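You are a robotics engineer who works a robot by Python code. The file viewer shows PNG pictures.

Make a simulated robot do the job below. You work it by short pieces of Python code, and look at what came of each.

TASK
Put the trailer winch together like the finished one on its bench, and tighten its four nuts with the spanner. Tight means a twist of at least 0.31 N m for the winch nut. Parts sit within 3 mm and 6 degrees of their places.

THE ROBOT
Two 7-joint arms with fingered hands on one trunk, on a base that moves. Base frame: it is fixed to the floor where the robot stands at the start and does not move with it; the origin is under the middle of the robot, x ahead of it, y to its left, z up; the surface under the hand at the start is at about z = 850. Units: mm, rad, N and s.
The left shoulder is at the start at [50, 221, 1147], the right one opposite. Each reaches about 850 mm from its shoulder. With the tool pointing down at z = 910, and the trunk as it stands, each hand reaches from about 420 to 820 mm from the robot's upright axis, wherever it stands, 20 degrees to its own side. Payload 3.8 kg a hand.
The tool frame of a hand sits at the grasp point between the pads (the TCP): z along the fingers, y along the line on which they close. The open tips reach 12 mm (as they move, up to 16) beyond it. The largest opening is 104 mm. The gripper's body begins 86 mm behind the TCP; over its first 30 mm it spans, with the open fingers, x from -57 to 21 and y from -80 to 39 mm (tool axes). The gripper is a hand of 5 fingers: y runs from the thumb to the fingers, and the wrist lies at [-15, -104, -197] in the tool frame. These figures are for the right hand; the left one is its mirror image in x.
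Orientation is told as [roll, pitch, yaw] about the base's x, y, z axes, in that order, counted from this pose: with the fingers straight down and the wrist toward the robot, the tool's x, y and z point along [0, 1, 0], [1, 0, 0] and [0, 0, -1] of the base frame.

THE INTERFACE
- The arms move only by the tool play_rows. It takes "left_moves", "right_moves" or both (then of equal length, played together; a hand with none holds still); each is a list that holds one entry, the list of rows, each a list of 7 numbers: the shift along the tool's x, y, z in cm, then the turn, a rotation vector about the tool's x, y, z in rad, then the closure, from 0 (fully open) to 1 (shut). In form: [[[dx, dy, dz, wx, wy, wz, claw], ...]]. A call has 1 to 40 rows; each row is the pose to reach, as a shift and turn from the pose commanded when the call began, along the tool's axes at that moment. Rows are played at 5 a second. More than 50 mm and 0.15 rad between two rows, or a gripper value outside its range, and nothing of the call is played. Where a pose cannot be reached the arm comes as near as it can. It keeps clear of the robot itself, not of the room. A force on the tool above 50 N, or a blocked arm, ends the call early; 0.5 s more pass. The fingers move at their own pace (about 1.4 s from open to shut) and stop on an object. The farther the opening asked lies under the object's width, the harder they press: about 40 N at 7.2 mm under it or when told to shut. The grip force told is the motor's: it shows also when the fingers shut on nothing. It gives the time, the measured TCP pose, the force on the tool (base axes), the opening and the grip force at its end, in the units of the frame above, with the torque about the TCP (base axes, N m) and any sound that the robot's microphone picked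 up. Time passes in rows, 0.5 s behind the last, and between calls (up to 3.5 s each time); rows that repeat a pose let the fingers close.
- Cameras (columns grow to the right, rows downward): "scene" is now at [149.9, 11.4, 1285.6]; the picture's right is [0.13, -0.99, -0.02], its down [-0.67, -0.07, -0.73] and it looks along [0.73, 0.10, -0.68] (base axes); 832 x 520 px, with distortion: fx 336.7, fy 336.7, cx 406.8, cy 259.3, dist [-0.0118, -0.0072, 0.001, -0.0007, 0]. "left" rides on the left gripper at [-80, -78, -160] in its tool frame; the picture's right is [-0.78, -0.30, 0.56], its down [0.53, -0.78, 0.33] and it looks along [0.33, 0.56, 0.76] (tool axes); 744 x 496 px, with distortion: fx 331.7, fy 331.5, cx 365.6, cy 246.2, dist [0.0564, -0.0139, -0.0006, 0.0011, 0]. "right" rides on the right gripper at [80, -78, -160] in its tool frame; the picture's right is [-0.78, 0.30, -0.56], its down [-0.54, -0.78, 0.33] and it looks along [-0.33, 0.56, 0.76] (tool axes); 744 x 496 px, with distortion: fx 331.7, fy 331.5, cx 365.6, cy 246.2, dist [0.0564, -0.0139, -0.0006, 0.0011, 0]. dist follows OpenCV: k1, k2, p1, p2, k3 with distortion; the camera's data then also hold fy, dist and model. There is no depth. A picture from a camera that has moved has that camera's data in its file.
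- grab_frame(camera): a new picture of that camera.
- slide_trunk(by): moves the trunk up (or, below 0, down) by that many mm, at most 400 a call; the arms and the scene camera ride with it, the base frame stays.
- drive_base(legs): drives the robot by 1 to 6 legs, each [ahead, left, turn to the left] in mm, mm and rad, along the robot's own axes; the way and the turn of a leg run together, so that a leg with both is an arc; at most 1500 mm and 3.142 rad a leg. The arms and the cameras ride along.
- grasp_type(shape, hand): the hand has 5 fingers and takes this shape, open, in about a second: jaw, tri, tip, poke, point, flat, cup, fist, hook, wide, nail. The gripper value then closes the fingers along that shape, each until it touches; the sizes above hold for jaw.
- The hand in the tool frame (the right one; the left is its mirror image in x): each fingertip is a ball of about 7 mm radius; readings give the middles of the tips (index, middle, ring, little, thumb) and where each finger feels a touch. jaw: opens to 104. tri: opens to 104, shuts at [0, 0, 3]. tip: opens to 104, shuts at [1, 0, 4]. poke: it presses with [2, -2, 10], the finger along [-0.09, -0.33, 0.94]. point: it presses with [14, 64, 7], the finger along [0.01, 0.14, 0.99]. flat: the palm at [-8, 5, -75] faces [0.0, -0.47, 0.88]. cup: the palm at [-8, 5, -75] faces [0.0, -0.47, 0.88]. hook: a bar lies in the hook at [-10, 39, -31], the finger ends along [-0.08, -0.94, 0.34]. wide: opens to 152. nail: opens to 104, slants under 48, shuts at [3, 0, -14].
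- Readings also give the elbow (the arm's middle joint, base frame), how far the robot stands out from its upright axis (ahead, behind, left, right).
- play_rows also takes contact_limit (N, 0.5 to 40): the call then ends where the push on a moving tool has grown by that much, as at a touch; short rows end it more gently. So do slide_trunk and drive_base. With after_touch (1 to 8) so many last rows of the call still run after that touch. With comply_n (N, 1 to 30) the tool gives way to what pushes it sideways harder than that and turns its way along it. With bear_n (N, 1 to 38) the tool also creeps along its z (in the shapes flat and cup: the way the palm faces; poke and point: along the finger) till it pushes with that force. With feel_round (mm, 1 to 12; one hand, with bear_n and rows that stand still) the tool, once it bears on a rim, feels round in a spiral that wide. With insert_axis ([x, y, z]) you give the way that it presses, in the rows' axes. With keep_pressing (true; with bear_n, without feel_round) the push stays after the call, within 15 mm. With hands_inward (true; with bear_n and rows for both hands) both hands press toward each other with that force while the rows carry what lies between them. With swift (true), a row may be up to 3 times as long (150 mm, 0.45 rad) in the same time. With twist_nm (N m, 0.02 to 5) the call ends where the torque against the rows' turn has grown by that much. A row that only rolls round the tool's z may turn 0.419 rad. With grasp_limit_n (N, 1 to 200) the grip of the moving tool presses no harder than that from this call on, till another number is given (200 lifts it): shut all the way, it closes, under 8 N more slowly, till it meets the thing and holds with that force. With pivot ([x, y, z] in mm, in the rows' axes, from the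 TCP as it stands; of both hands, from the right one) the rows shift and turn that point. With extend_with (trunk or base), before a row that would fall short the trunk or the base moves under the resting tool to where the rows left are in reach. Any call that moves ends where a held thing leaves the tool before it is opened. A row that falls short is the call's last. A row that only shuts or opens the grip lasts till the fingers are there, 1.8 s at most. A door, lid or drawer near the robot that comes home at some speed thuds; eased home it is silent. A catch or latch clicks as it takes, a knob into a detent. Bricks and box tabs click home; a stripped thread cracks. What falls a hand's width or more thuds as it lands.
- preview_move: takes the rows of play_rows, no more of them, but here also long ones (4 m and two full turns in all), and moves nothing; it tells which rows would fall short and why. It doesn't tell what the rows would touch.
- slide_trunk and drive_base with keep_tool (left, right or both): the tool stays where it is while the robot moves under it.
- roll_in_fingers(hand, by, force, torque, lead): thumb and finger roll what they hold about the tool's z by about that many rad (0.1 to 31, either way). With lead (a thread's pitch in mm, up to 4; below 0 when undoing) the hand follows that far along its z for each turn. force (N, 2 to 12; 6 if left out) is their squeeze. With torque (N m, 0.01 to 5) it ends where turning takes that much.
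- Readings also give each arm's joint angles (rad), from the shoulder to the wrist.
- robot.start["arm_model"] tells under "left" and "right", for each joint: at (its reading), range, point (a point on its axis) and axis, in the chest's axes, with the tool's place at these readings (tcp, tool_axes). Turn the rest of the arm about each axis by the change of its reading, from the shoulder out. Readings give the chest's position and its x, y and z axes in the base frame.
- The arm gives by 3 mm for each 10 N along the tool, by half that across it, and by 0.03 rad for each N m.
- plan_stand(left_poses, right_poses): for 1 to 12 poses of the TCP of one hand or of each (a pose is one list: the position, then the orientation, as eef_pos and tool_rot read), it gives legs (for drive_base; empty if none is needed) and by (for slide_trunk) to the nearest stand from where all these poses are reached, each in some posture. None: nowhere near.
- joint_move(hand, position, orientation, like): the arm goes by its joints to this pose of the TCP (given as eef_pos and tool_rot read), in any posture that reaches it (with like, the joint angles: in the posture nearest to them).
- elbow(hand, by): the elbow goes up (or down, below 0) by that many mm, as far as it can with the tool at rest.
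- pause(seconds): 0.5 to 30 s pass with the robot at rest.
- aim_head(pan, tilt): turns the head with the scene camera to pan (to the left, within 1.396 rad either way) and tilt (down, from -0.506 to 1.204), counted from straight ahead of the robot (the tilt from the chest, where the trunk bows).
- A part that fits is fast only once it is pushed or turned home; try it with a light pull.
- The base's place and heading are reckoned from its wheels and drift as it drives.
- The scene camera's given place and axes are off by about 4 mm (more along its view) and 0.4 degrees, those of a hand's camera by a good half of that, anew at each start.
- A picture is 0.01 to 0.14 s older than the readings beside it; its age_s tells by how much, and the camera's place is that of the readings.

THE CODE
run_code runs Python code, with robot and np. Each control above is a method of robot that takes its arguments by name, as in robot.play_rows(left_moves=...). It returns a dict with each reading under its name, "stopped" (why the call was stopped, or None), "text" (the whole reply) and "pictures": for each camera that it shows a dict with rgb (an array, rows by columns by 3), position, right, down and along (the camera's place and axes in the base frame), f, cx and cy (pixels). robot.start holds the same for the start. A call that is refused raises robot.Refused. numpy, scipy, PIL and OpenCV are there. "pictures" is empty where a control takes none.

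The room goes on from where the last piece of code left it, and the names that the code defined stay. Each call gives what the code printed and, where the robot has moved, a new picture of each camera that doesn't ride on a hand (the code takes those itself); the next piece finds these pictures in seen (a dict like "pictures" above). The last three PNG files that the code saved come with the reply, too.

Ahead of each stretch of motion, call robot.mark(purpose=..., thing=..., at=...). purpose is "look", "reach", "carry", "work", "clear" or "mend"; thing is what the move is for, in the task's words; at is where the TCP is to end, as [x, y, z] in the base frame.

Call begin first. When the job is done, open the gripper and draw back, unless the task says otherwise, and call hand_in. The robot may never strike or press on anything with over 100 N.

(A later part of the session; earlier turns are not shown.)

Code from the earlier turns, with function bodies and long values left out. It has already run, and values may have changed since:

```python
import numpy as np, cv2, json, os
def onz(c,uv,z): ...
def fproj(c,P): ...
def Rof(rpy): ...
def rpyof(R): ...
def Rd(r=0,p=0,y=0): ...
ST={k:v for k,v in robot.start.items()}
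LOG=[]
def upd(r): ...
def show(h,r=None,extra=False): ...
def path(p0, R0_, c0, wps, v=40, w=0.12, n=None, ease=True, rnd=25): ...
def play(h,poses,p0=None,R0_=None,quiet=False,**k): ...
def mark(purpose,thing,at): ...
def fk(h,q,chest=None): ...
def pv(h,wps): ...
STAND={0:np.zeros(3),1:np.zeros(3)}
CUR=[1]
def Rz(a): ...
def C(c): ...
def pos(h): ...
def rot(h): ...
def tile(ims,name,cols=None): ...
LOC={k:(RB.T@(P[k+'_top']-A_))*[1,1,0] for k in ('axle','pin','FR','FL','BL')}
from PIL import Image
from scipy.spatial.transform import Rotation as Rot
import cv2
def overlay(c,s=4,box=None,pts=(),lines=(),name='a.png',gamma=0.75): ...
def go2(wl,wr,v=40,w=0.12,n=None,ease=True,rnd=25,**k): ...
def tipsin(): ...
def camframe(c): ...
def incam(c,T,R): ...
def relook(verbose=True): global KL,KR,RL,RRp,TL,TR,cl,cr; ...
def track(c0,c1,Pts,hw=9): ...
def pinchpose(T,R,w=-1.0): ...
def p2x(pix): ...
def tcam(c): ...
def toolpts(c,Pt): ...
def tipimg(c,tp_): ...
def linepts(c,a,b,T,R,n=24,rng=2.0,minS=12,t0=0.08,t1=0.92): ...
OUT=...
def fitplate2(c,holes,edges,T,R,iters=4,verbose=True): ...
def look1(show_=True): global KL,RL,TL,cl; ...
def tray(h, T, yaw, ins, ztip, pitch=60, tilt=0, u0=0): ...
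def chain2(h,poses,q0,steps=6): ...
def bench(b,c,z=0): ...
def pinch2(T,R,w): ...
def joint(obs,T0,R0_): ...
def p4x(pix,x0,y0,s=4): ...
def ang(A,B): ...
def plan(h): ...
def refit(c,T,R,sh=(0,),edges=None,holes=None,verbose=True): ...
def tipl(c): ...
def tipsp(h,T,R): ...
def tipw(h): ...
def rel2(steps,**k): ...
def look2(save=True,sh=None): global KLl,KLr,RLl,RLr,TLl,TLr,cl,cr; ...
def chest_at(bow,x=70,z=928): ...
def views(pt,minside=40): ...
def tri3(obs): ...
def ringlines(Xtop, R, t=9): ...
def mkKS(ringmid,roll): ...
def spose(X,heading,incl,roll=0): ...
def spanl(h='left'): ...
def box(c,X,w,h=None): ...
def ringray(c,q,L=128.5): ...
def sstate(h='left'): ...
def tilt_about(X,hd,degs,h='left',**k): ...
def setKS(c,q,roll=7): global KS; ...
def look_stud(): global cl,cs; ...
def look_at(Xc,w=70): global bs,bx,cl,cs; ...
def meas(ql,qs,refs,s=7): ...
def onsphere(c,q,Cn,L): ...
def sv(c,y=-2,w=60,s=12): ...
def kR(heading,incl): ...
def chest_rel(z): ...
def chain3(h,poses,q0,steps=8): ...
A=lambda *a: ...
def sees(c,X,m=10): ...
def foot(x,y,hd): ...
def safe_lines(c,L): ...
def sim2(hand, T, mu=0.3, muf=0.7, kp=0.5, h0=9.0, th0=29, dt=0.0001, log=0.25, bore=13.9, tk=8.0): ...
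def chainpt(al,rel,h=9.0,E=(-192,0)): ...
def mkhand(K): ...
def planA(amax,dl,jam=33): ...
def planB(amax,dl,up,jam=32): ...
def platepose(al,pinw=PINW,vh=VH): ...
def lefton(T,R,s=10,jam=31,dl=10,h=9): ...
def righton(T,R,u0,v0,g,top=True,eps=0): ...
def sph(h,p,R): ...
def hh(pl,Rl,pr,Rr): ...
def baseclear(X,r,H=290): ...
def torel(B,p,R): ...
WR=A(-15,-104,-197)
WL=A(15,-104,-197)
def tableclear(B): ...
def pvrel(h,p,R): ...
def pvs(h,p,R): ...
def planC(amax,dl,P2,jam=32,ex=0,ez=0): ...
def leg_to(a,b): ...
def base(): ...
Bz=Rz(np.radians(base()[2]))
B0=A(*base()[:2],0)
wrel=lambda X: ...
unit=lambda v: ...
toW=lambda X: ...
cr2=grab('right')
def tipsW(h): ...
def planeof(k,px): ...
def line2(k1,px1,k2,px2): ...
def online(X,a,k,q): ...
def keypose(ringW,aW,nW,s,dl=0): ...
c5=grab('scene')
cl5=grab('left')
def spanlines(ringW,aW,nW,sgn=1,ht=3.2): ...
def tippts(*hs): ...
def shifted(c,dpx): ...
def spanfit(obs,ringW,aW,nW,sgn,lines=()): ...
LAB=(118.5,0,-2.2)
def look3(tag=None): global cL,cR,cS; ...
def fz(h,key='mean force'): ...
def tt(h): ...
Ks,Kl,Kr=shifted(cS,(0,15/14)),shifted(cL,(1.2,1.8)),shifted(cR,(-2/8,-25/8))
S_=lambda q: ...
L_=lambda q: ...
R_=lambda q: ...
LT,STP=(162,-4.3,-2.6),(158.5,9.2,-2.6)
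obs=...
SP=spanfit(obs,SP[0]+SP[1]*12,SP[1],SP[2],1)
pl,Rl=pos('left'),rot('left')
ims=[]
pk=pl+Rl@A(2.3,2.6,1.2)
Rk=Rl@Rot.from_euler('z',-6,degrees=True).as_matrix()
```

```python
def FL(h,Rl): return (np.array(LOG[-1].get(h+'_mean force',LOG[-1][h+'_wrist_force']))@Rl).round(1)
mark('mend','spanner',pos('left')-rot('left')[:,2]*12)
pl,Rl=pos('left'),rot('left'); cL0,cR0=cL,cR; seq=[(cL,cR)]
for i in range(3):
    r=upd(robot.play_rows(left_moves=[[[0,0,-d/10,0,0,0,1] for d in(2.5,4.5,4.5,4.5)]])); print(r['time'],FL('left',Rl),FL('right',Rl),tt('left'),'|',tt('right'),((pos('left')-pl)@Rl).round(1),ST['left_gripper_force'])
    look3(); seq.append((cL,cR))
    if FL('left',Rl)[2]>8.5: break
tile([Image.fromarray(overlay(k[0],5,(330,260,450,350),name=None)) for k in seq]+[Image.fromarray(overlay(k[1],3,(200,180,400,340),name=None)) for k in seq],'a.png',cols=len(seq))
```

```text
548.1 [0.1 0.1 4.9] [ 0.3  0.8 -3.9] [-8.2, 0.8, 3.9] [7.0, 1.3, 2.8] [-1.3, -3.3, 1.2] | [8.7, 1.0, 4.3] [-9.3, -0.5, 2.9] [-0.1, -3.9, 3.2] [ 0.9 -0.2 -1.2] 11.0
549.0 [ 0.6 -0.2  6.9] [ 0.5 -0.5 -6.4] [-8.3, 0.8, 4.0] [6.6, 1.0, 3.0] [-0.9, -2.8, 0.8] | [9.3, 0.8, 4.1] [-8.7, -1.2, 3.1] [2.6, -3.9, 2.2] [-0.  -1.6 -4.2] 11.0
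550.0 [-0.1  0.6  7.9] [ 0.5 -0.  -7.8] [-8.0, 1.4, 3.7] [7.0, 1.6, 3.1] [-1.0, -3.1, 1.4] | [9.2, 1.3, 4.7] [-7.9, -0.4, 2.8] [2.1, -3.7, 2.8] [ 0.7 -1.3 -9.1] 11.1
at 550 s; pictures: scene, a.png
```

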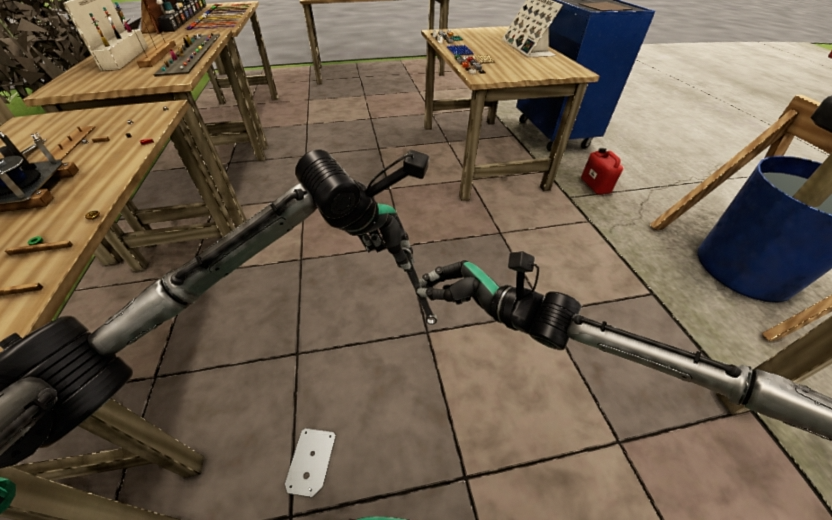

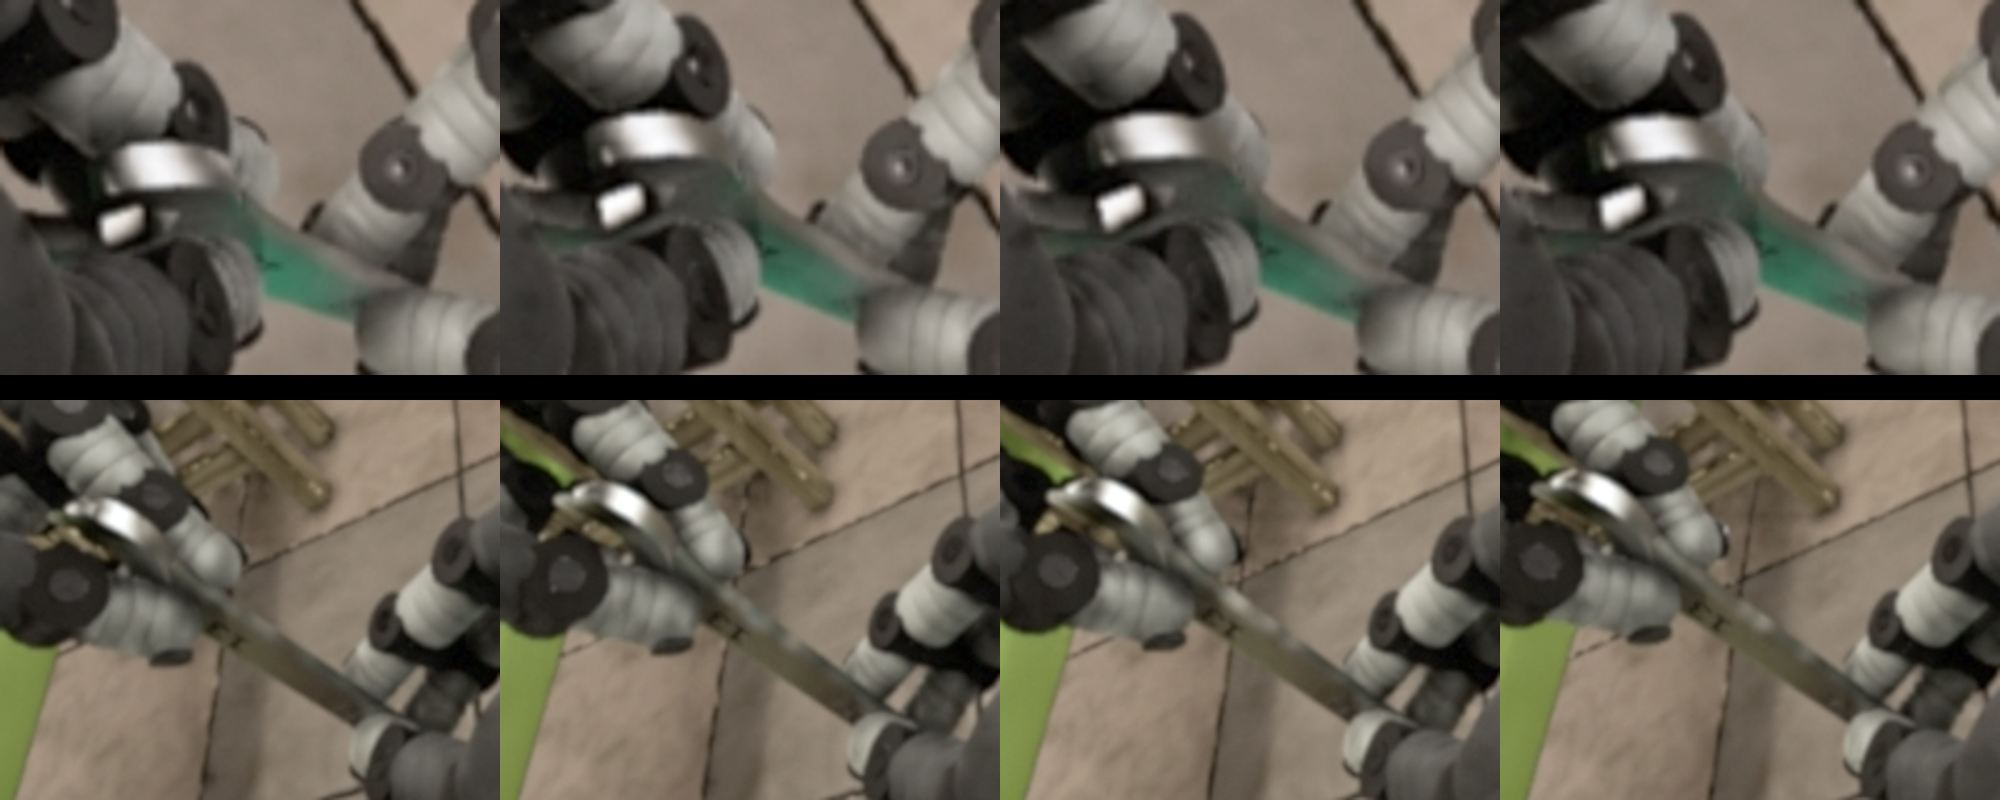

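```python
r=upd(robot.play_rows(right_moves=[[[0,0,0,0,0,0,1]]],grasp_limit_n=14)); seq=[(cL,cR)]
for i in range(2):
    r=upd(robot.play_rows(left_moves=[[[0,0,-d/10,0,0,0,1] for d in(2,3.5,3.5,3.5)]])); print(r['time'],FL('left',Rl),FL('right',Rl),tt('left'),'|',tt('right'),((pos('left')-pl)@Rl).round(1),ST['left_gripper_force'])
    look3(); seq.append((cL,cR))
    if FL('left',Rl)[2]>10: break
r=upd(robot.pause(seconds=1.5)); print(r['time'],FL('left',Rl),FL('right',Rl),tt('left'),'|',tt('right')); look3(); seq.append((cL,cR))
d0=FL('left',Rl)[2]*0.8
r=upd(robot.play_rows(left_moves=[[[0,0,d*d0/10,0,0,0,1] for d in(.4,.8,1,1,1)]])); print(r['time'],FL('left',Rl),FL('right',Rl),tt('left'),'|',tt('right'))
r=upd(robot.play_rows(right_moves=[[[0,0,0,0,0,0,1]]],grasp_limit_n=10))
tile([Image.fromarray(overlay(k[0],5,(330,260,450,350),name=None)) for k in seq]+[Image.fromarray(overlay(k[1],3,(180,170,380,330),name=None)) for k in seq],'a.png',cols=len(seq))
```

```text
551.6 [ 0.5  0.2 10.2] [ 0.7  0.1 -9.4] [-6.4, 1.2, 3.0] [7.2, 1.9, 3.0] [-0.3, -2.7, 2.0] | [8.0, 1.3, 3.6] [-8.8, 1.0, 3.4] [1.5, -4.2, 2.6] [ -0.3  -1.3 -11.7] 10.8
553.1 [-0.1 -0.2  9.9] [ 0.2  0.3 -9.6] [-6.6, 1.1, 2.5] [7.5, 2.1, 3.2] [-0.7, -3.6, 1.8] | [8.8, 1.3, 4.1] [-9.1, -0.6, 4.5] [0.5, -3.5, 3.7]
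554.2 [ 0.1 -0.4  4.5] [-0.4  0.5 -4.5] [-6.9, 0.8, 2.4] [7.7, 1.1, 3.6] [0.4, -2.6, 0.4] | [9.5, 0.4, 4.6] [-8.7, 0.1, 3.8] [-1.3, -4.6, 3.2]
at 555 s; pictures: scene, a.png
```

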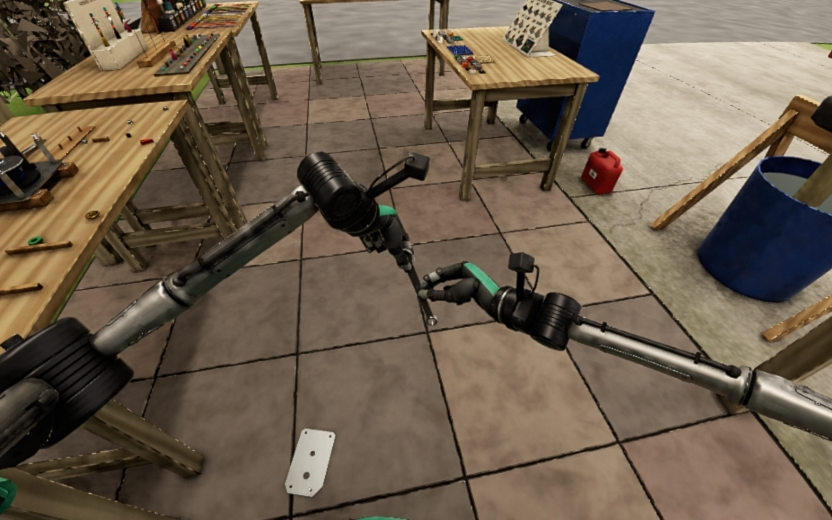

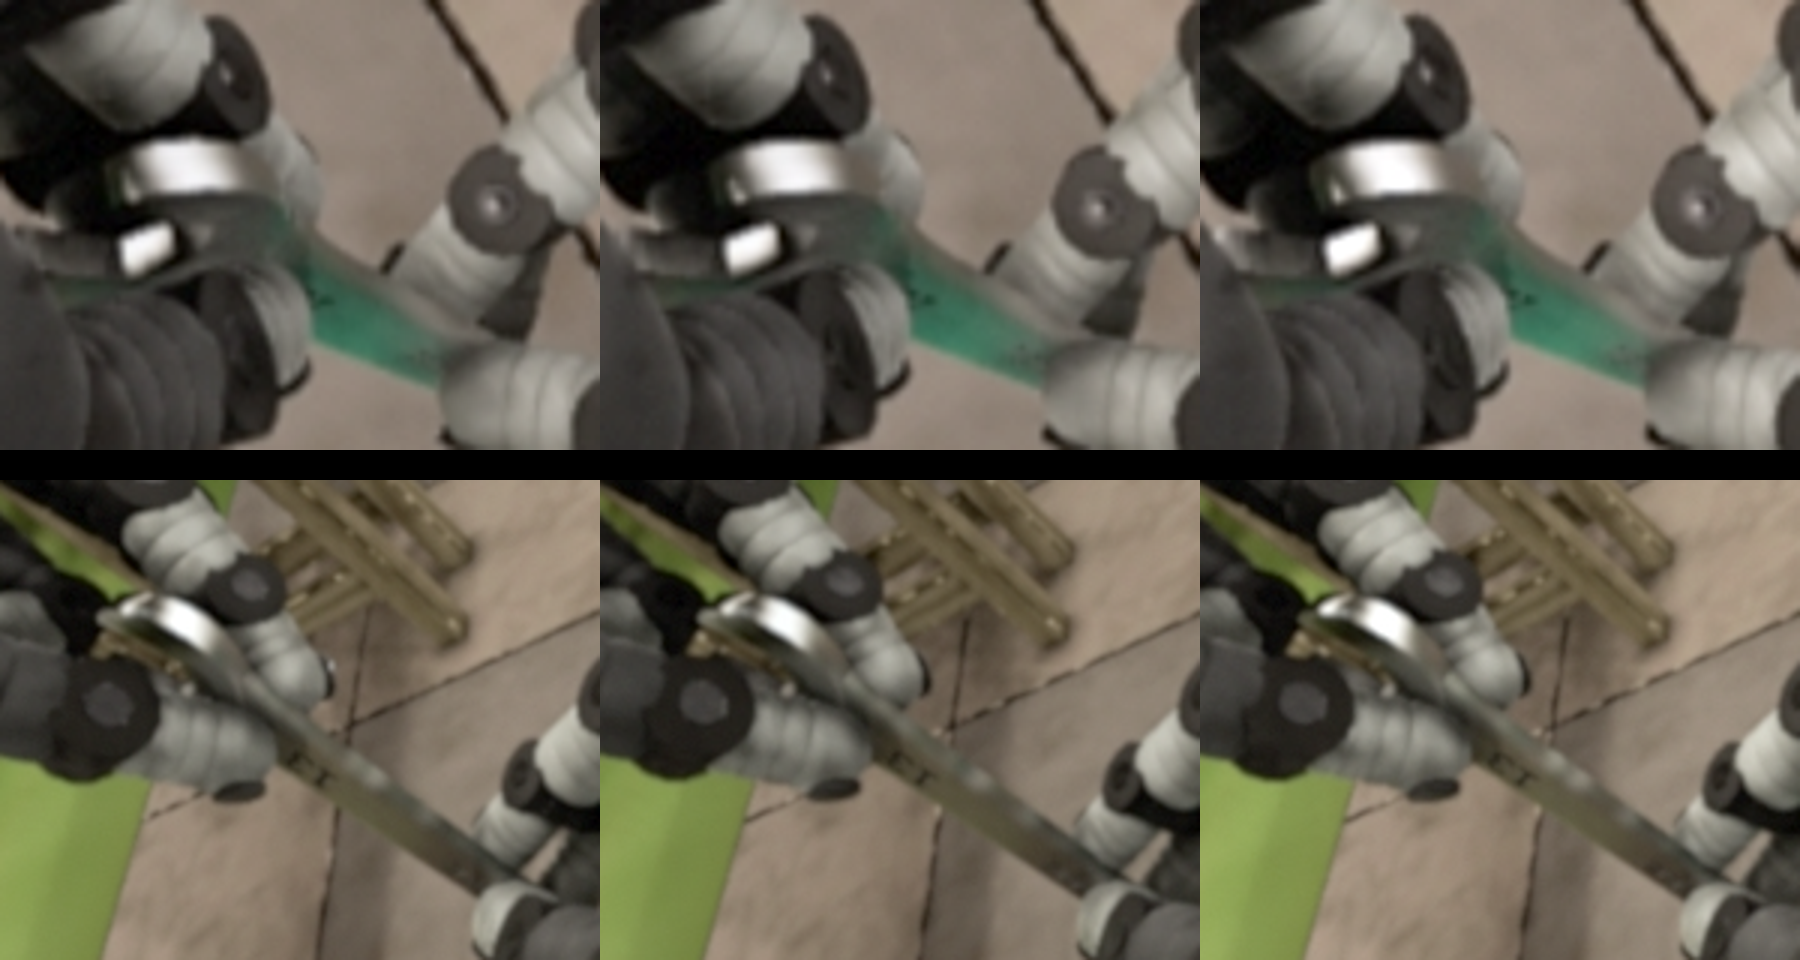

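```python
def platefloor(k,px):
    # px: axle, pinion, FL, BL, FR hole centres
    Q=np.array([onz(k,q,4.)[:2] for q in px]); L_=np.array([LOC[n][:2] for n in('axle','pin','FL','BL','FR')])
    a,b=L_-L_.mean(0),Q-Q.mean(0); th=np.arctan2((a[:,0]*b[:,1]-a[:,1]*b[:,0]).sum(),(a*b).sum()); R=Rz(th); T=A(*(Q.mean(0)-(R[:2,:2]@L_.mean(0))),4)
    print('res',np.abs(T[:2]+L_@R[:2,:2].T-Q).max().round(1),'scale',(np.linalg.norm(b)/np.linalg.norm(a)).round(3),'pin rel',wrel(T+R@A(31,-112,0)).round(1),'v rel',(np.degrees(th)+90-base()[2]+180)%360-180); return T,R
Ts,Rs=platefloor(C(c5),p2x([(625,907),(613,951),(611,866),(660,872),(581,973)]))
Tl,Rl_=platefloor(C(cl5),p2x([(673,864),(686,914),(634,832),(688,811),(669,953)]))
Tr,Rr_=platefloor(C(cr2),p2x([(756,860),(756,914),(729,814),(785,815),(730,943)]))
print(base(),ST['chest position'],ST['left_joint angles'])
```

```text
res 1.2 scale 0.999 pin rel [305.  363.6   4. ] v rel -0.6462799861647
res 0.6 scale 0.999 pin rel [297.1 366.6   4. ] v rel -1.1650829190739387
res 1.3 scale 1.001 pin rel [301.5 366.2   4. ] v rel -1.3039065181067144
[-421.5  1033.4   -98.95] [-418.7, 1047.8, 1246.3] [0.785, 0.572, -0.813, 1.848, 0.737, -1.41, 1.199]
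at 555 s; pictures: none, as the robot has not moved
```

```python
for nm,P2 in {'diag':[(0.7,15,16,122),(1.4,30,30,108),(2.0,35,40,98),(2.6,35,40,98)],'back':[(0.7,28,14,118),(1.4,52,24,104),(2.0,60,40,96),(2.6,60,40,96)]}.items():
  for amax in(89,92,95):
    s=''
    for mu,kp in((0.15,0.2),(0.3,0.2),(0.15,0.5)):
        K=planC(amax,9,P2); o=sim2(mkhand(K),K[-1][0],mu=mu,kp=kp,log=0.05,dt=1.2e-4); m=o[:,0]>2
        s+=' | mu %.2f k %.1f hmax %.0f a %.0f..%.0f dmax %.0f'%(mu,kp,o[:,3].max(),o[m,1].min() if m.any() else -1,o[:,1].max(),np.degrees(o[:,6].max()/kp))
    print(nm,amax,s)
def relchain(pinx,al,dl,s=5,piny=365.5,jam=31):
    T,R=platepose(al,A(pinx,piny,4),np.radians(-1)); return lefton(T,R,s=s,jam=jam,dl=dl)
pl,Rl=torel(base(),pos('left'),rot('left'))
q=chain3('left',[(pl,Rl,1246),(A(480,230,960),Rd(0,8,-40),1246),(A(480,230,640),Rd(0,8,-40),928),(A(330,370,400),Rd(0,10,-125),928),(A(255,360,190),Rd(0,20,-175),928),(*relchain(301,0,14,jam=28),928),(*relchain(301,15,12),928),(*relchain(301,30,12),928)],ST['left_joint angles'])
for D in(330,380):
    print(D)
    chain3('left',[(*relchain(301,30,12),928),(*relchain(301-D,30,12),928)]+[(*relchain(301-D,a_,10),928) for a_ in(50,70,85,92)]+[(A(301-D+192+50,390,350),Rd(0,-8,-176),928),(A(430,380,450),Rd(0,0,-130),928),(A(450,60,470),Rd(0,0,-10),928)],q)
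```

```text
diag 89  | mu 0.15 k 0.2 hmax 9 a 79..99 dmax 26 | mu 0.30 k 0.2 hmax 9 a 78..99 dmax 26 | mu 0.15 k 0.5 hmax 9 a 80..97 dmax 21
diag 92  | mu 0.15 k 0.2 hmax 9 a 82..104 dmax 26 | mu 0.30 k 0.2 hmax 9 a 82..103 dmax 26 | mu 0.15 k 0.5 hmax 9 a 83..101 dmax 17
diag 95  | mu 0.15 k 0.2 hmax 9 a 82..111 dmax 37 | mu 0.30 k 0.2 hmax 9 a 81..111 dmax 37 | mu 0.15 k 0.5 hmax 9 a 82..105 dmax 16
back 89  | mu 0.15 k 0.2 hmax 24 a 83..90 dmax 10 | mu 0.30 k 0.2 hmax 9 a 83..93 dmax 15 | mu 0.15 k 0.5 hmax 9 a 84..91 dmax 11
back 92  | mu 0.15 k 0.2 hmax 10 a 78..95 dmax 16 | mu 0.30 k 0.2 hmax 9 a 80..96 dmax 16 | mu 0.15 k 0.5 hmax 9 a 81..95 dmax 11
back 95  | mu 0.15 k 0.2 hmax 9 a 78..107 dmax 29 | mu 0.30 k 0.2 hmax 9 a 77..106 dmax 27 | mu 0.15 k 0.5 hmax 9 a 79..103 dmax 13
[480. 230. 960.] [  0.   8. -40.] 1246 err 0.0 0.0 marg 0.63 [ 0.76  1.02 -0.73  1.86  1.22 -1.23 -0.07]
[480. 230. 640.] [  0.   8. -40.] 928 err 0.0 0.0 marg 0.24 [ 0.8   1.34 -0.47  2.27  1.27 -1.11  0.1 ]
[330. 370. 400.] [   0.   10. -125.] 928 err 0.0 0.0 marg 0.27 [ 0.45  1.36 -0.76  1.78  1.66 -1.04 -2.04]
[255. 360. 190.] [   0.   20. -175.] 928 err 0.0 0.0 marg 0.36 [ 0.48  0.85 -1.09  1.24  0.97 -0.82 -2.64]
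[185. 357.  76.] [   0.   48. -176.] 928 err 12.7 12.7 marg 0.16 [ 0.38  0.26 -0.91  0.19  0.38  0.18 -2.51]
[220. 357. 158.] [  -2.   32. -177.] 928 err 0.4 0.0 marg 0.18 [ 0.25  0.75 -0.93  1.18  0.57 -0.56 -2.48]
[270. 356. 223.] [  -3.   17. -177.] 928 err 0.0 0.0 marg 0.38 [ 0.42  0.86 -0.92  1.38  0.88 -1.04 -2.63]
330
[-60. 356. 223.] [  -3.   17. -177.] 928 err 0.0 0.0 marg 0.44 [-0.25  0.92 -0.96  1.45  0.24 -0.52 -2.08]
[ 30. 355. 286.] [  -4.   -1. -178.] 928 err 0.0 0.0 marg 0.59 [ 0.    1.12 -0.96  1.75  0.87 -1.03 -2.41]
[136. 353. 314.] [  -5.  -21. -177.] 928 err 0.0 0.0 marg 0.35 [ 0.38  0.92 -0.92  1.5   1.16 -1.66 -2.64]
[218. 351. 311.] [  -6.  -36. -177.] 928 err 0.0 0.0 marg 0.15 [ 1.08  0.62 -1.76  0.85  1.73 -1.74 -2.85]
[255. 351. 302.] [  -7.  -43. -177.] 928 err 21.2 21.2 marg 0.0 [ 1.04  0.4  -1.6   0.46  1.57 -1.92 -3.  ]
[213. 390. 350.] [   0.   -8. -176.] 928 err 4.5 0.0 marg 0.0 [ 0.97  1.24 -1.55  1.64  1.5  -1.31 -2.68]
[430. 380. 450.] [   0.    0. -130.] 928 err 0.0 0.0 marg 0.35 [ 1.22  1.18 -1.28  1.38  1.92 -1.42 -2.25]
[450.  60. 470.] [  0.   0. -10.] 928 err 0.0 0.0 marg 0.34 [ 0.66  0.66 -1.01  2.13 -0.03 -1.26  1.  ]
380
[-110.  356.  223.] [  -3.   17. -177.] 928 err 0.0 0.0 marg 0.45 [-0.35  0.85 -0.91  1.36  0.1  -0.44 -2.01]
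[-20. 355. 286.] [  -4.   -1. -178.] 928 err 0.0 0.0 marg 0.64 [-0.1   1.12 -0.98  1.74  0.78 -0.93 -2.36]
[ 86. 353. 314.] [  -5.  -21. -177.] 928 err 0.0 0.0 marg 0.4 [ 0.26  0.98 -0.91  1.58  1.14 -1.57 -2.6 ]
[168. 351. 311.] [  -6.  -36. -177.] 928 err 0.0 0.0 marg 0.24 [ 0.93  0.74 -1.59  1.05  1.6  -1.72 -2.76]
[205. 351. 302.] [  -7.  -43. -177.] 928 err 2.0 2.0 marg 0.0 [ 0.97  0.43 -1.6   0.49  1.58 -1.88 -3.  ]
[163. 390. 350.] [   0.   -8. -176.] 928 err 0.0 0.0 marg 0.11 [ 0.89  1.31 -1.58  1.74  1.46 -1.21 -2.65]
[430. 380. 450.] [   0.    0. -130.] 928 err 0.0 0.0 marg 0.38 [ 1.22  1.18 -1.28  1.38  1.92 -1.42 -2.25]
[450.  60. 470.] [  0.   0. -10.] 928 err 0.0 0.0 marg 0.34 [ 0.65  0.66 -1.    2.13 -0.03 -1.26  1.  ]
at 555 s; pictures: none, as the robot has not moved
```

```python
def setB():
    global B0,Bz
    b=base(); s=STAND[CUR[0]]; B0=Rz(s[2])@A(b[0],b[1],0)+A(s[0],s[1],0); Bz=Rz(np.radians(b[2])+s[2])
setB()
wrel=lambda X:(np.array(X,float)-B0)@Bz
toW=lambda X:B0+Bz@np.array(X,float)
def W(p,r=0,pi=0,y=0,c=None): return (toW(p),Bz@Rd(r,pi,y),c)
def relpose(h): return wrel(pos(h)).round(1),np.degrees(rpyof(Bz.T@rot(h))).round(1)
pr,Rr=pos('right'),rot('right')
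wl=[W((470,200,930),-8,8,-30,1),W((430,310,870),0,5,-75,1)]
wr=[W((450,-110,820),50,0,10,.6)]
print(pv('left',[w[:2] for w in wl]),pv('right',[(pr-Rr[:,2]*45,Rr)]+[w[:2] for w in wr]))
mark('mend','spanner',wl[-1][0])
r=play('right',path(pr,Rr,1,[(pr,Rr,.8),(pr-Rr[:,2]*6,Rr,.72),(pr-Rr[:,2]*45,Rr,.65)],n=6,rnd=2)); print(tt('left'))
if ST['left_touch'][4] is not None:
    r=go2(wl,wr,v=22,w=.08); print(tt('left'))
    r=upd(robot.slide_trunk(by=-320)); show('left',r,True); print(relpose('left'),relpose('right'),ST['chest position'],ST['trunk travel left (down, up)'])
look3()
overlay(cL,2,name='a.png')
```

```text
every row is in reach every row is in reach
right t 556.6 pos [-521.8, 549.9, 922.1] rot [ 68.2   8.  -98.9] F [1.1, 0.6, 1.8] T [0.0, 0.01, 0.0] w 34.7 g 0.2 stopped None
   | left_touch: [[-6.4, 1.1, 2.6], [5.6, 2.9, 3.6], -, -, [-2.7, -2.3, 0.7]]
   | right joints allow a turn about the tool's z of: [2.793, -1.92]
[-6.4, 1.1, 2.6] [5.6, 2.9, 3.6] [-2.7, -2.3, 0.7]
left t 561.5 pos [-181.9, 561.1, 870.3] rot [  -0.3    4.6 -173.9] F [0.9, -0.2, -1.1] T [0.01, 0.0, 0.03] w 0.0 g 11.5 stopped None
   | left_touch: [[-5.9, 2.4, 3.0], [3.7, 2.6, 1.8], -, -, [-1.4, -1.8, 1.5]]
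   | left joints allow a turn about the tool's z of: [2.269, -2.618]
   | right joints allow a turn about the tool's z of: [3.142, -1.571]
right t 561.5 pos [-599.6, 604.5, 819.3] rot [ 50.   -0.2 -89.2] F [-0.2, 0.2, 0.0] T [0.01, -0.03, 0.04] w 40.4 g 0.0 stopped None
   | left_touch: [[-5.9, 2.4, 3.0], [3.7, 2.6, 1.8], -, -, [-1.4, -1.8, 1.5]]
   | left joints allow a turn about the tool's z of: [2.269, -2.618]
   | right joints allow a turn about the tool's z of: [3.142, -1.571]
[-5.9, 2.4, 3.0] [3.7, 2.6, 1.8] [-1.4, -1.8, 1.5]
left t 566.0 pos [-183.6, 561.2, 552.8] rot [  -0.2    4.9 -174.1] F [0.0, 0.3, -0.7] T [0.03, 0.02, 0.01] w 0.0 g 11.0 stopped None
   | left_touch: [[-6.4, 2.2, 3.3], [4.6, 2.0, 2.6], -, -, [-2.9, -1.8, 1.1]]
   | right hand out of reach, approached as far as the arm can: row 1
   tips [[-8.0, 5.0, 3.9], [8.5, 3.4, 4.3], [24.9, -4.4, -64.5], [36.2, -4.8, -71.1], [0.0, -6.5, 2.7]] q [0.644, 1.876, -0.62, 2.189, 2.194, -0.682, -1.253]
(array([429.4, 308.5, 552.8]), array([ -0.2,   4.9, -75.1])) (array([ 451.1, -107.9,  505. ]), array([49.6, -0.1,  9.9])) [-439.1, 914.5, 887.9] [0.0, 456.0]
at 566 s; pictures: scene, a.png
```

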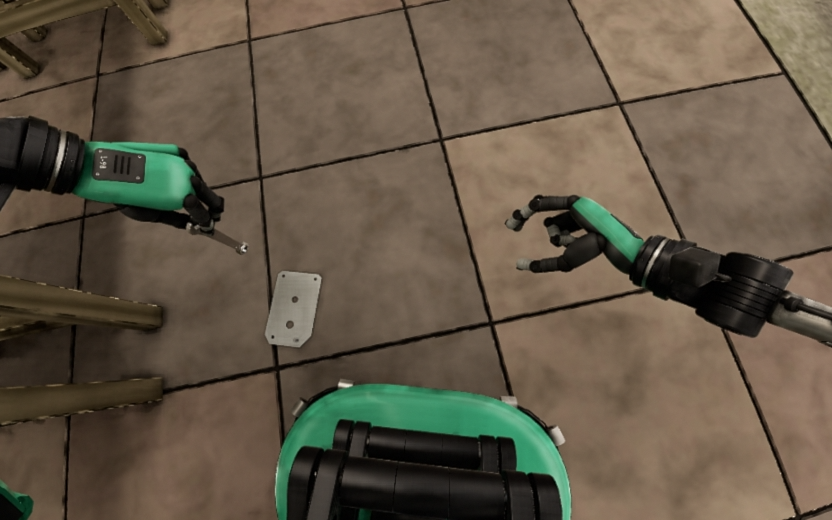

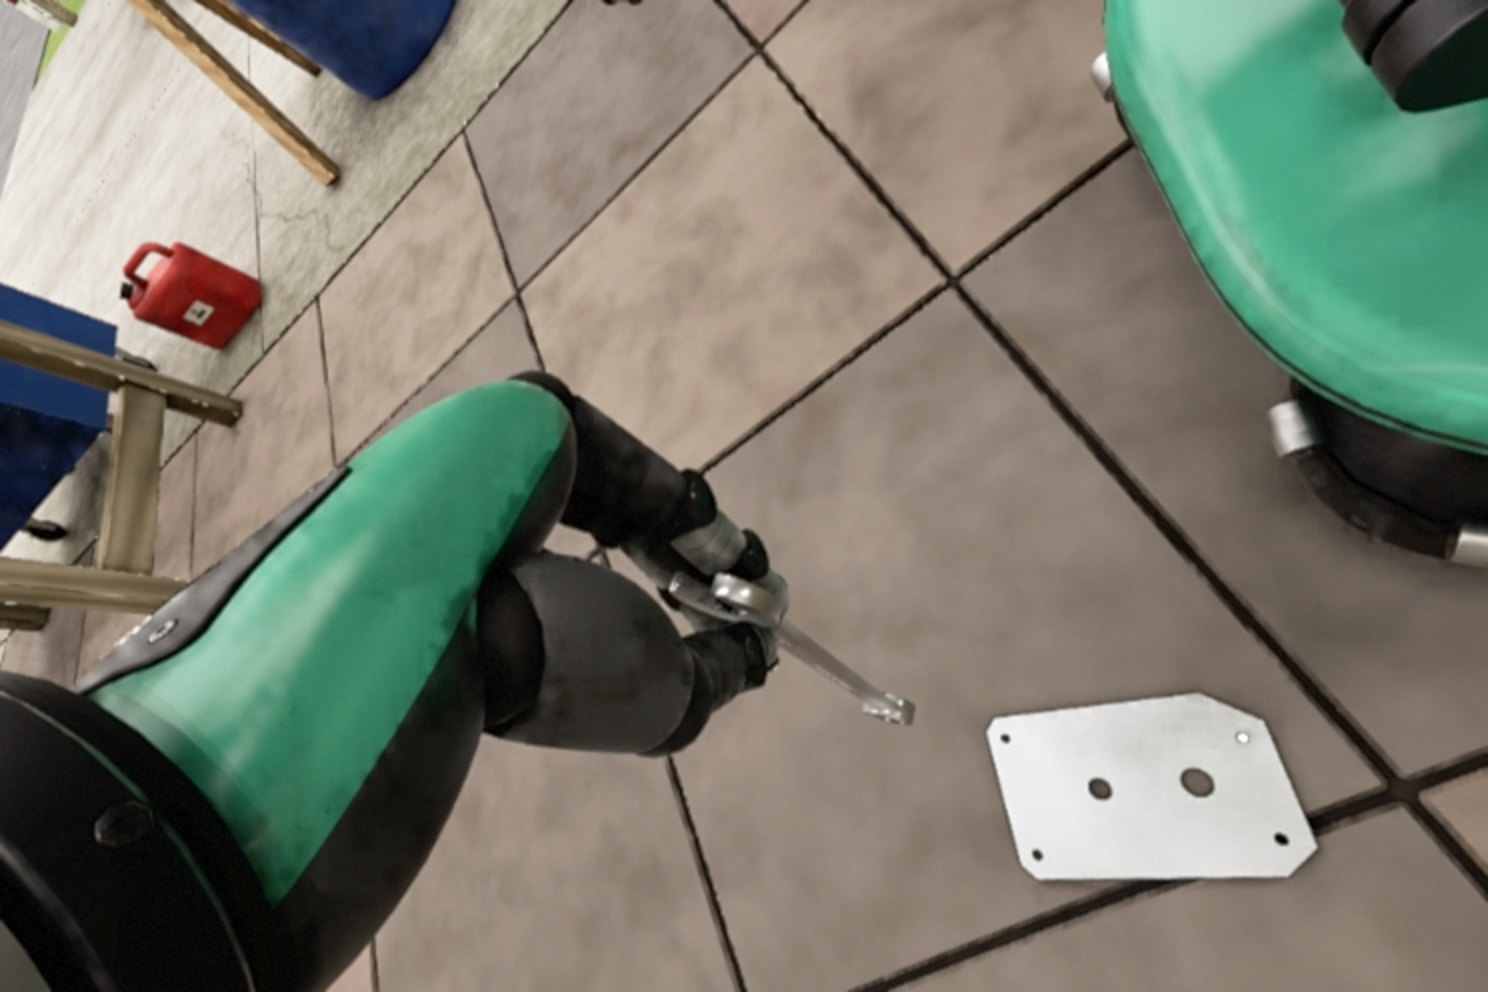

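```python
print(ST['text'])
cp=wrel(ST['chest position']); ca=Bz.T@np.array(ST['chest axes']).T; print(cp,np.degrees(np.arcsin(-ca[2,0])))
chN=(cp,ca); J=fk('left',ST['left_joint angles'],chN); print(J[0],J[2][1])
def pvw(h,p,R):
    t=pv(h,[(toW(p),Bz@R)]).split('\n')[0]; return t.replace('with extend_with the robot looks for a place from which the rows are in reach','')[-150:]
for h,p,R in [('left',(170,345,40),Rd(0,28,-90)),('left',(170,345,20),Rd(0,28,-90)),('left',(170,345,10),Rd(0,28,-90)),('left',(280,230,20),Rd(0,28,0)),('left',(280,230,10),Rd(0,28,0)),('left',(250,280,10),Rd(0,28,-45)),
              ('right',(170,-345,20),Rd(0,28,90)),('right',(280,-230,20),Rd(0,28,0)),('right',(250,-280,10),Rd(0,28,45))]:
    print(h,p,pvw(h,p,R))
```

```text
time: 566.0
left_eef_pos: [-183.6, 561.2, 552.8]
left_tool_rot: [-0.004, 0.085, -3.038]
left_wrist_force: [0.0, 0.3, -0.7]
left_wrist_torque: [0.03, 0.02, 0.01]
left_gripper_width: 0.0
left_gripper_force: 11.0
left_shape: tri
left_fingertips: [[-8.0, 5.0, 3.9], [8.5, 3.4, 4.3], [24.9, -4.4, -64.5], [36.2, -4.8, -71.1], [0.0, -6.5, 2.7]]
left_touch: [[-6.4, 2.2, 3.3], [4.6, 2.0, 2.6], -, -, [-2.9, -1.8, 1.1]]
left_joint angles: [0.644, 1.876, -0.62, 2.189, 2.194, -0.682, -1.253]
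left_elbow: [52.1, 788.1, 945.7]
right_eef_pos: [-598.3, 604.6, 505.0]
right_tool_rot: [0.866, -0.002, -1.554]
right_wrist_force: [0.3, 0.8, 0.6]
right_wrist_torque: [-0.02, -0.03, -0.03]
right_gripper_width: 40.4
right_gripper_force: 0.0
right_shape: tri
right_fingertips: [[8.7, 27.8, 4.0], [-9.6, 28.4, 3.5], [-25.4, -6.3, -56.2], [-36.4, -9.4, -61.8], [0.3, -28.0, 3.2]]
right_joint angles: [1.072, 1.381, -1.36, 2.192, 0.367, -0.031, 1.618]
right_elbow: [-949.0, 912.3, 801.4]
right hand out of reach, approached as far as the arm can: row 1
trunk travel left (down, up): [0.0, 456.0]
robot x, y, heading: [-421.5, 1033.4, -1.727]
stands out: [519.0, 382.0, 577.0, 571.0]
chest position: [-439.1, 914.5, 887.9]
chest axes: [[-0.1319, -0.8466, -0.5156], [0.9881, -0.154, 0.0], [-0.0794, -0.5094, 0.8568]]
head pan, tilt: [0.099, 0.752]
[120.19   1.11 887.9 ] 31.037568257486388
[428.73 309.03 553.24] [153.87 222.27 867.65]
left (170, 345, 40) every row is in reach
left (170, 345, 20) left hand would fall short: row 1 (row 1: the arm is stretched; short by 22.0 mm and 0.017 rad; no clear posture reaches the last pose from here; )
left (170, 345, 10) left hand would fall short: row 1 (row 1: the arm is stretched; short by 32.0 mm and 0.017 rad; no clear posture reaches the last pose from here; )
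left (280, 230, 20) left hand would fall short: row 1 (row 1: the arm is stretched; short by 20.0 mm and 0.052 rad; no clear posture reaches the last pose from here; )
left (280, 230, 10) left hand would fall short: row 1 (row 1: the arm is stretched; short by 31.0 mm and 0.07 rad; no clear posture reaches the last pose from here; )
left (250, 280, 10) left hand would fall short: row 1 (row 1: the arm is stretched; short by 33.0 mm and 0.035 rad; no clear posture reaches the last pose from here; )
right (170, -345, 20) right hand would fall short: row 1 (row 1: the arm is stretched; short by 26.0 mm and 0.087 rad; no clear posture reaches the last pose from here; )
right (280, -230, 20) right hand would fall short: row 1 (row 1: the arm is stretched; short by 23.0 mm and 0.035 rad; no clear posture reaches the last pose from here; )
right (250, -280, 10) right hand would fall short: row 1 (row 1: the arm is stretched; short by 38.0 mm and 0.087 rad; no clear posture reaches the last pose from here; )
at 566 s; pictures: scene
```

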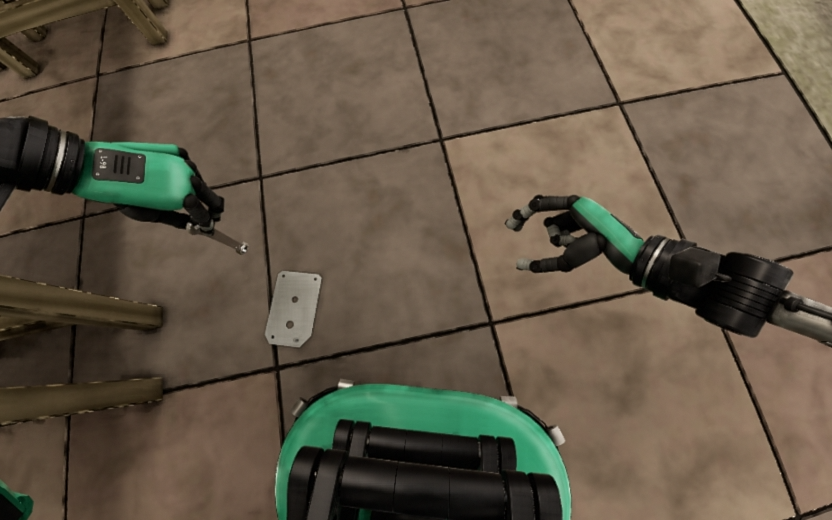

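```python
SHL=A(153.9,221.1,867.7); SHR=A(153.9,-221.1,867.7); LM=616
TP0=(Ts+Tl+Tr)/3; VH=np.radians(base()[2]-1.0); PINW=toW((301,365.5,4))
def platetilt(al,mode):
    T,R=platepose(0,PINW,VH)
    if mode=='end': return platepose(al,PINW,VH)
    E=T+R@A(-66.3,0,-4); Q=Rot.from_rotvec(-R[:,1]*np.radians(al)).as_matrix(); return E+Q@(T-E),Q@R
def lefton(T,R,s=10,jam=31,dl=10,h=9,L=137):
    s=np.radians(s); j=np.radians(jam)
    e=A(np.sin(s),-np.cos(s),0); n=A(0,0,1)
    p=A(31,-112,h)+L*(np.cos(j)*e+np.sin(j)*n)
    k=j+np.radians(dl); zt=-(np.cos(k)*e+np.sin(k)*n); yt=-(-np.sin(k)*e+np.cos(k)*n)
    Rt=np.array([np.cross(yt,zt),yt,zt]).T
    return T+R@p-3*(R@zt),R@Rt
def baseclear(X,r,H=290):
    d1=np.minimum(np.hypot(X[...,0]-112,np.abs(X[...,1])-160)-112,np.where(np.abs(X[...,1])<160,X[...,0]-215,1e3))
    return (np.hypot(np.maximum(d1,0),np.maximum(X[...,2]-H,0))+np.minimum(np.maximum(d1,X[...,2]-H),0)-r).min(-1)
HD,PXg,PYg=[a.ravel() for a in np.meshgrid(np.arange(-110,41,5),np.arange(260,560,10),np.arange(-150,330,10),indexing='ij')]
cs,sn=np.cos(np.radians(HD)),np.sin(np.radians(HD))
BX=PINW[0]-(cs*PXg-sn*PYg); BY=PINW[1]-(sn*PXg+cs*PYg)
def rl(X):
    X=np.atleast_2d(X); dx=X[None,:,0]-BX[:,None]; dy=X[None,:,1]-BY[:,None]
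    return np.stack([cs[:,None]*dx+sn[:,None]*dy,-sn[:,None]*dx+cs[:,None]*dy,np.broadcast_to(X[None,:,2],dx.shape)],-1)
SX=BX+cs*154-sn*222; SY=BY+sn*154+cs*222; TC=(172-(SY-835)*0.127)-SX-80
print(righton(*platetilt(40,'end'),40,-85,45,True,-20)[1][2,2],righton(*platetilt(40,'end'),40,-85,45,True,20)[1][2,2])
res=[]
for mode,ss,grips in(('end',(-20,0,15),[(45,-80,45),(45,-80,60),(45,-60,45),(45,-60,65),(45,-30,60)]),('side',(70,90),[(40,v0,g) for v0 in(-50,-24,20) for g in(70,90,110)])):
  for s in ss:
    p0,R0=lefton(*platetilt(0,mode),s=s,jam=28,dl=12); T0,R00_=platetilt(0,mode)
    m0=LM-np.linalg.norm(rl(p0+R0@WL)[:,0]-SHL,axis=1); X,r_=sph('left',p0,R0)
    ok=(baseclear(rl(X),r_)>22)&(baseclear(rl(T0+OUT@R00_.T),0)>25)&(TC>60)
    for al in(30,40,48):
      T,R=platetilt(al,mode); pl_,Rl_=lefton(T,R,s=s,dl=6); m1=LM-np.linalg.norm(rl(pl_+Rl_@WL)[:,0]-SHL,axis=1)
      for u0,v0,g in grips:
        for eps in(0,-15,-25):
          pr_,Rr_=righton(T,R,u0,v0,g,True,eps); d=hh(pl_,Rl_,pr_,Rr_); X,r_=sph('right',pr_,Rr_); fl=(X[:,2]-r_).min()
          if d<15 or fl<8: continue
          m2=LM-np.linalg.norm(rl(pr_+Rr_@WR)[:,0]-SHR,axis=1); bc=baseclear(rl(X),r_)
          m=np.where(ok&(bc>22),np.minimum(np.minimum(m0,m1),m2),-999); i=m.argmax()
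          res.append((round(m[i]),mode,s,al,(u0,v0,g),eps,'hh',round(d),'fl',round(fl),'hd',int(HD[i]),'pin',int(PXg[i]),int(PYg[i]),'tc',round(TC[i])))
for mode in('end','side'):
  for al in(30,40,48):
    for r_ in sorted([r for r in res if r[1]==mode and r[3]==al],reverse=True)[:4]: print(r_)
    print()
```

```text
-0.6891112294012697 -0.16510596894249993
(14, 'end', -20, 30, (45, -80, 45), -25, 'hh', 72, 'fl', 63, 'hd', -40, 'pin', 350, -30, 'tc', 167)
(12, 'end', 0, 30, (45, -80, 45), -25, 'hh', 46, 'fl', 63, 'hd', -30, 'pin', 380, -40, 'tc', 241)
(9, 'end', 0, 30, (45, -60, 45), -25, 'hh', 62, 'fl', 53, 'hd', -30, 'pin', 370, -80, 'tc', 208)
(9, 'end', -20, 30, (45, -60, 45), -25, 'hh', 86, 'fl', 53, 'hd', -40, 'pin', 350, -60, 'tc', 145)

(22, 'end', -20, 40, (45, -80, 45), -25, 'hh', 72, 'fl', 88, 'hd', -45, 'pin', 340, 50, 'tc', 197)
(20, 'end', -20, 40, (45, -80, 45), -15, 'hh', 75, 'fl', 84, 'hd', -45, 'pin', 340, 50, 'tc', 197)
(19, 'end', 0, 40, (45, -80, 60), -25, 'hh', 67, 'fl', 85, 'hd', -30, 'pin', 370, 20, 'tc', 269)
(19, 'end', 0, 40, (45, -80, 45), -25, 'hh', 46, 'fl', 88, 'hd', -30, 'pin', 370, 30, 'tc', 275)

(23, 'end', 15, 48, (45, -80, 45), -25, 'hh', 25, 'fl', 105, 'hd', -25, 'pin', 370, 100, 'tc', 338)
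(23, 'end', 0, 48, (45, -80, 45), -25, 'hh', 46, 'fl', 105, 'hd', -35, 'pin', 350, 100, 'tc', 283)
(23, 'end', -20, 48, (45, -80, 45), -15, 'hh', 75, 'fl', 104, 'hd', -50, 'pin', 330, 100, 'tc', 212)
(22, 'end', 0, 48, (45, -60, 45), -25, 'hh', 62, 'fl', 90, 'hd', -30, 'pin', 350, 70, 'tc', 284)

(5, 'side', 70, 30, (40, 20, 110), -25, 'hh', 114, 'fl', 39, 'hd', 30, 'pin', 420, -60, 'tc', 576)
(3, 'side', 70, 30, (40, -24, 110), -25, 'hh', 73, 'fl', 39, 'hd', 30, 'pin', 400, -90, 'tc', 569)
(2, 'side', 90, 30, (40, 20, 110), -25, 'hh', 66, 'fl', 39, 'hd', 35, 'pin', 440, -60, 'tc', 607)
(1, 'side', 70, 30, (40, 20, 90), -25, 'hh', 83, 'fl', 40, 'hd', 30, 'pin', 410, -90, 'tc', 579)

(12, 'side', 70, 40, (40, 20, 110), -15, 'hh', 117, 'fl', 54, 'hd', 30, 'pin', 420, 0, 'tc', 553)
(12, 'side', 70, 40, (40, 20, 110), -25, 'hh', 114, 'fl', 55, 'hd', 30, 'pin', 410, -10, 'tc', 548)
(9, 'side', 90, 40, (40, 20, 110), -25, 'hh', 66, 'fl', 55, 'hd', 40, 'pin', 440, -10, 'tc', 588)
(7, 'side', 70, 40, (40, -24, 110), -15, 'hh', 76, 'fl', 54, 'hd', 30, 'pin', 410, -30, 'tc', 555)

(11, 'side', 70, 48, (40, 20, 110), -15, 'hh', 117, 'fl', 65, 'hd', 30, 'pin', 400, 80, 'tc', 503)
(7, 'side', 70, 48, (40, 20, 110), -25, 'hh', 114, 'fl', 67, 'hd', 35, 'pin', 400, 70, 'tc', 510)
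(5, 'side', 90, 48, (40, 20, 110), -15, 'hh', 70, 'fl', 65, 'hd', 40, 'pin', 430, 80, 'tc', 530)
(3, 'side', 90, 48, (40, 20, 110), -25, 'hh', 66, 'fl', 67, 'hd', 40, 'pin', 430, 60, 'tc', 541)
at 566 s; pictures: none, as the robot has not moved
```

```python
def relplate(al,pin=(345,70),vh=-58): return platepose(al,A(*pin,4),np.radians(vh))
def asW(pr_): return (toW(pr_[0]),Bz@pr_[1])
T0_,R0_=relplate(0)
Lc=[(A(420,230,560),Rd(0,5,10)),(A(370,200,330),Rd(0,15,80))]
p_,R_i=lefton(T0_,R0_,s=-10,jam=28,dl=8); Lc+=[(p_+A(0,0,70),R_i),(p_,R_i)]+[lefton(*relplate(a_),s=-10,dl=8) for a_ in(15,30,45)]
for p_,R_i in Lc: print(p_.round(),np.degrees(rpyof(R_i)).round())
print(pv('left',[asW(k) for k in Lc]))
for al,eps in((45,-15),(40,-15),(45,-5)):
    T,R=relplate(al); g_=righton(T,R,46,-79,44,True,eps)
    Rc=[(A(450,-80,420),Rd(20,0,50)),(g_[0]-g_[1][:,2]*60+A(0,0,30),g_[1]),(g_[0]-g_[1][:,2]*45,g_[1]),g_,(A(440,-60,240),Rd(0,0,120)),(A(440,-100,450),Rd(0,0,60))]
    print(g_[0].round(),np.degrees(rpyof(g_[1])).round(),'hh',round(hh(*lefton(T,R,s=-10,dl=8),*g_)),'bc',[round(baseclear(*sph('right',*k))) for k in Rc],pv('right',[asW(k) for k in Rc]))
```

```text
[420. 230. 560.] [-0.  5. 10.]
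[370. 200. 330.] [ 0. 15. 80.]
[299. 184. 149.] [ -0.  54. 112.]
[299. 184.  79.] [ -0.  54. 112.]
[317. 153. 163.] [  3.  36. 114.]
[345. 110. 229.] [  5.  21. 115.]
[380.  53. 280.] [  7.   6. 116.]
left hand would fall short: row 1, 2, 3, 4, 5, 6, 7 (row 1: joint 2, 4 at its end (1 is at the shoulder); short by 36.0 mm and 0.663 rad; another posture of the arm reaches the last pose; with extend_with the robot looks for a place from which the rows are in reach)
[373.  -7. 116.] [-36.  33. 134.] hh 57 bc [250, -13, -5, 28, 190, 256] right hand would fall short: row 2, 3, 4, 5 (row 2: the arm would meet the robot's body; short by 61.0 mm and 0.454 rad; another posture of the arm reaches the last pose; with extend_with the robot looks for a place from which the rows are in reach)
[368.   1. 106.] [-35.  38. 135.] hh 57 bc [250, -23, -12, 21, 190, 256] right hand would fall short: row 2, 3, 4, 5 (row 2: the arm would meet the robot's body; short by 76.0 mm and 0.541 rad; another posture of the arm reaches the last pose; with extend_with the robot looks for a place from which the rows are in reach)
[373.  -7. 116.] [-41.  41. 127.] hh 58 bc [250, -31, -28, 4, 190, 256] right hand would fall short: row 2, 3, 4, 5 (row 2: the arm would meet the robot's body; short by 73.0 mm and 0.524 rad; another posture of the arm reaches the last pose; with extend_with the robot looks for a place from which the rows are in reach)
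at 566 s; pictures: scene
```

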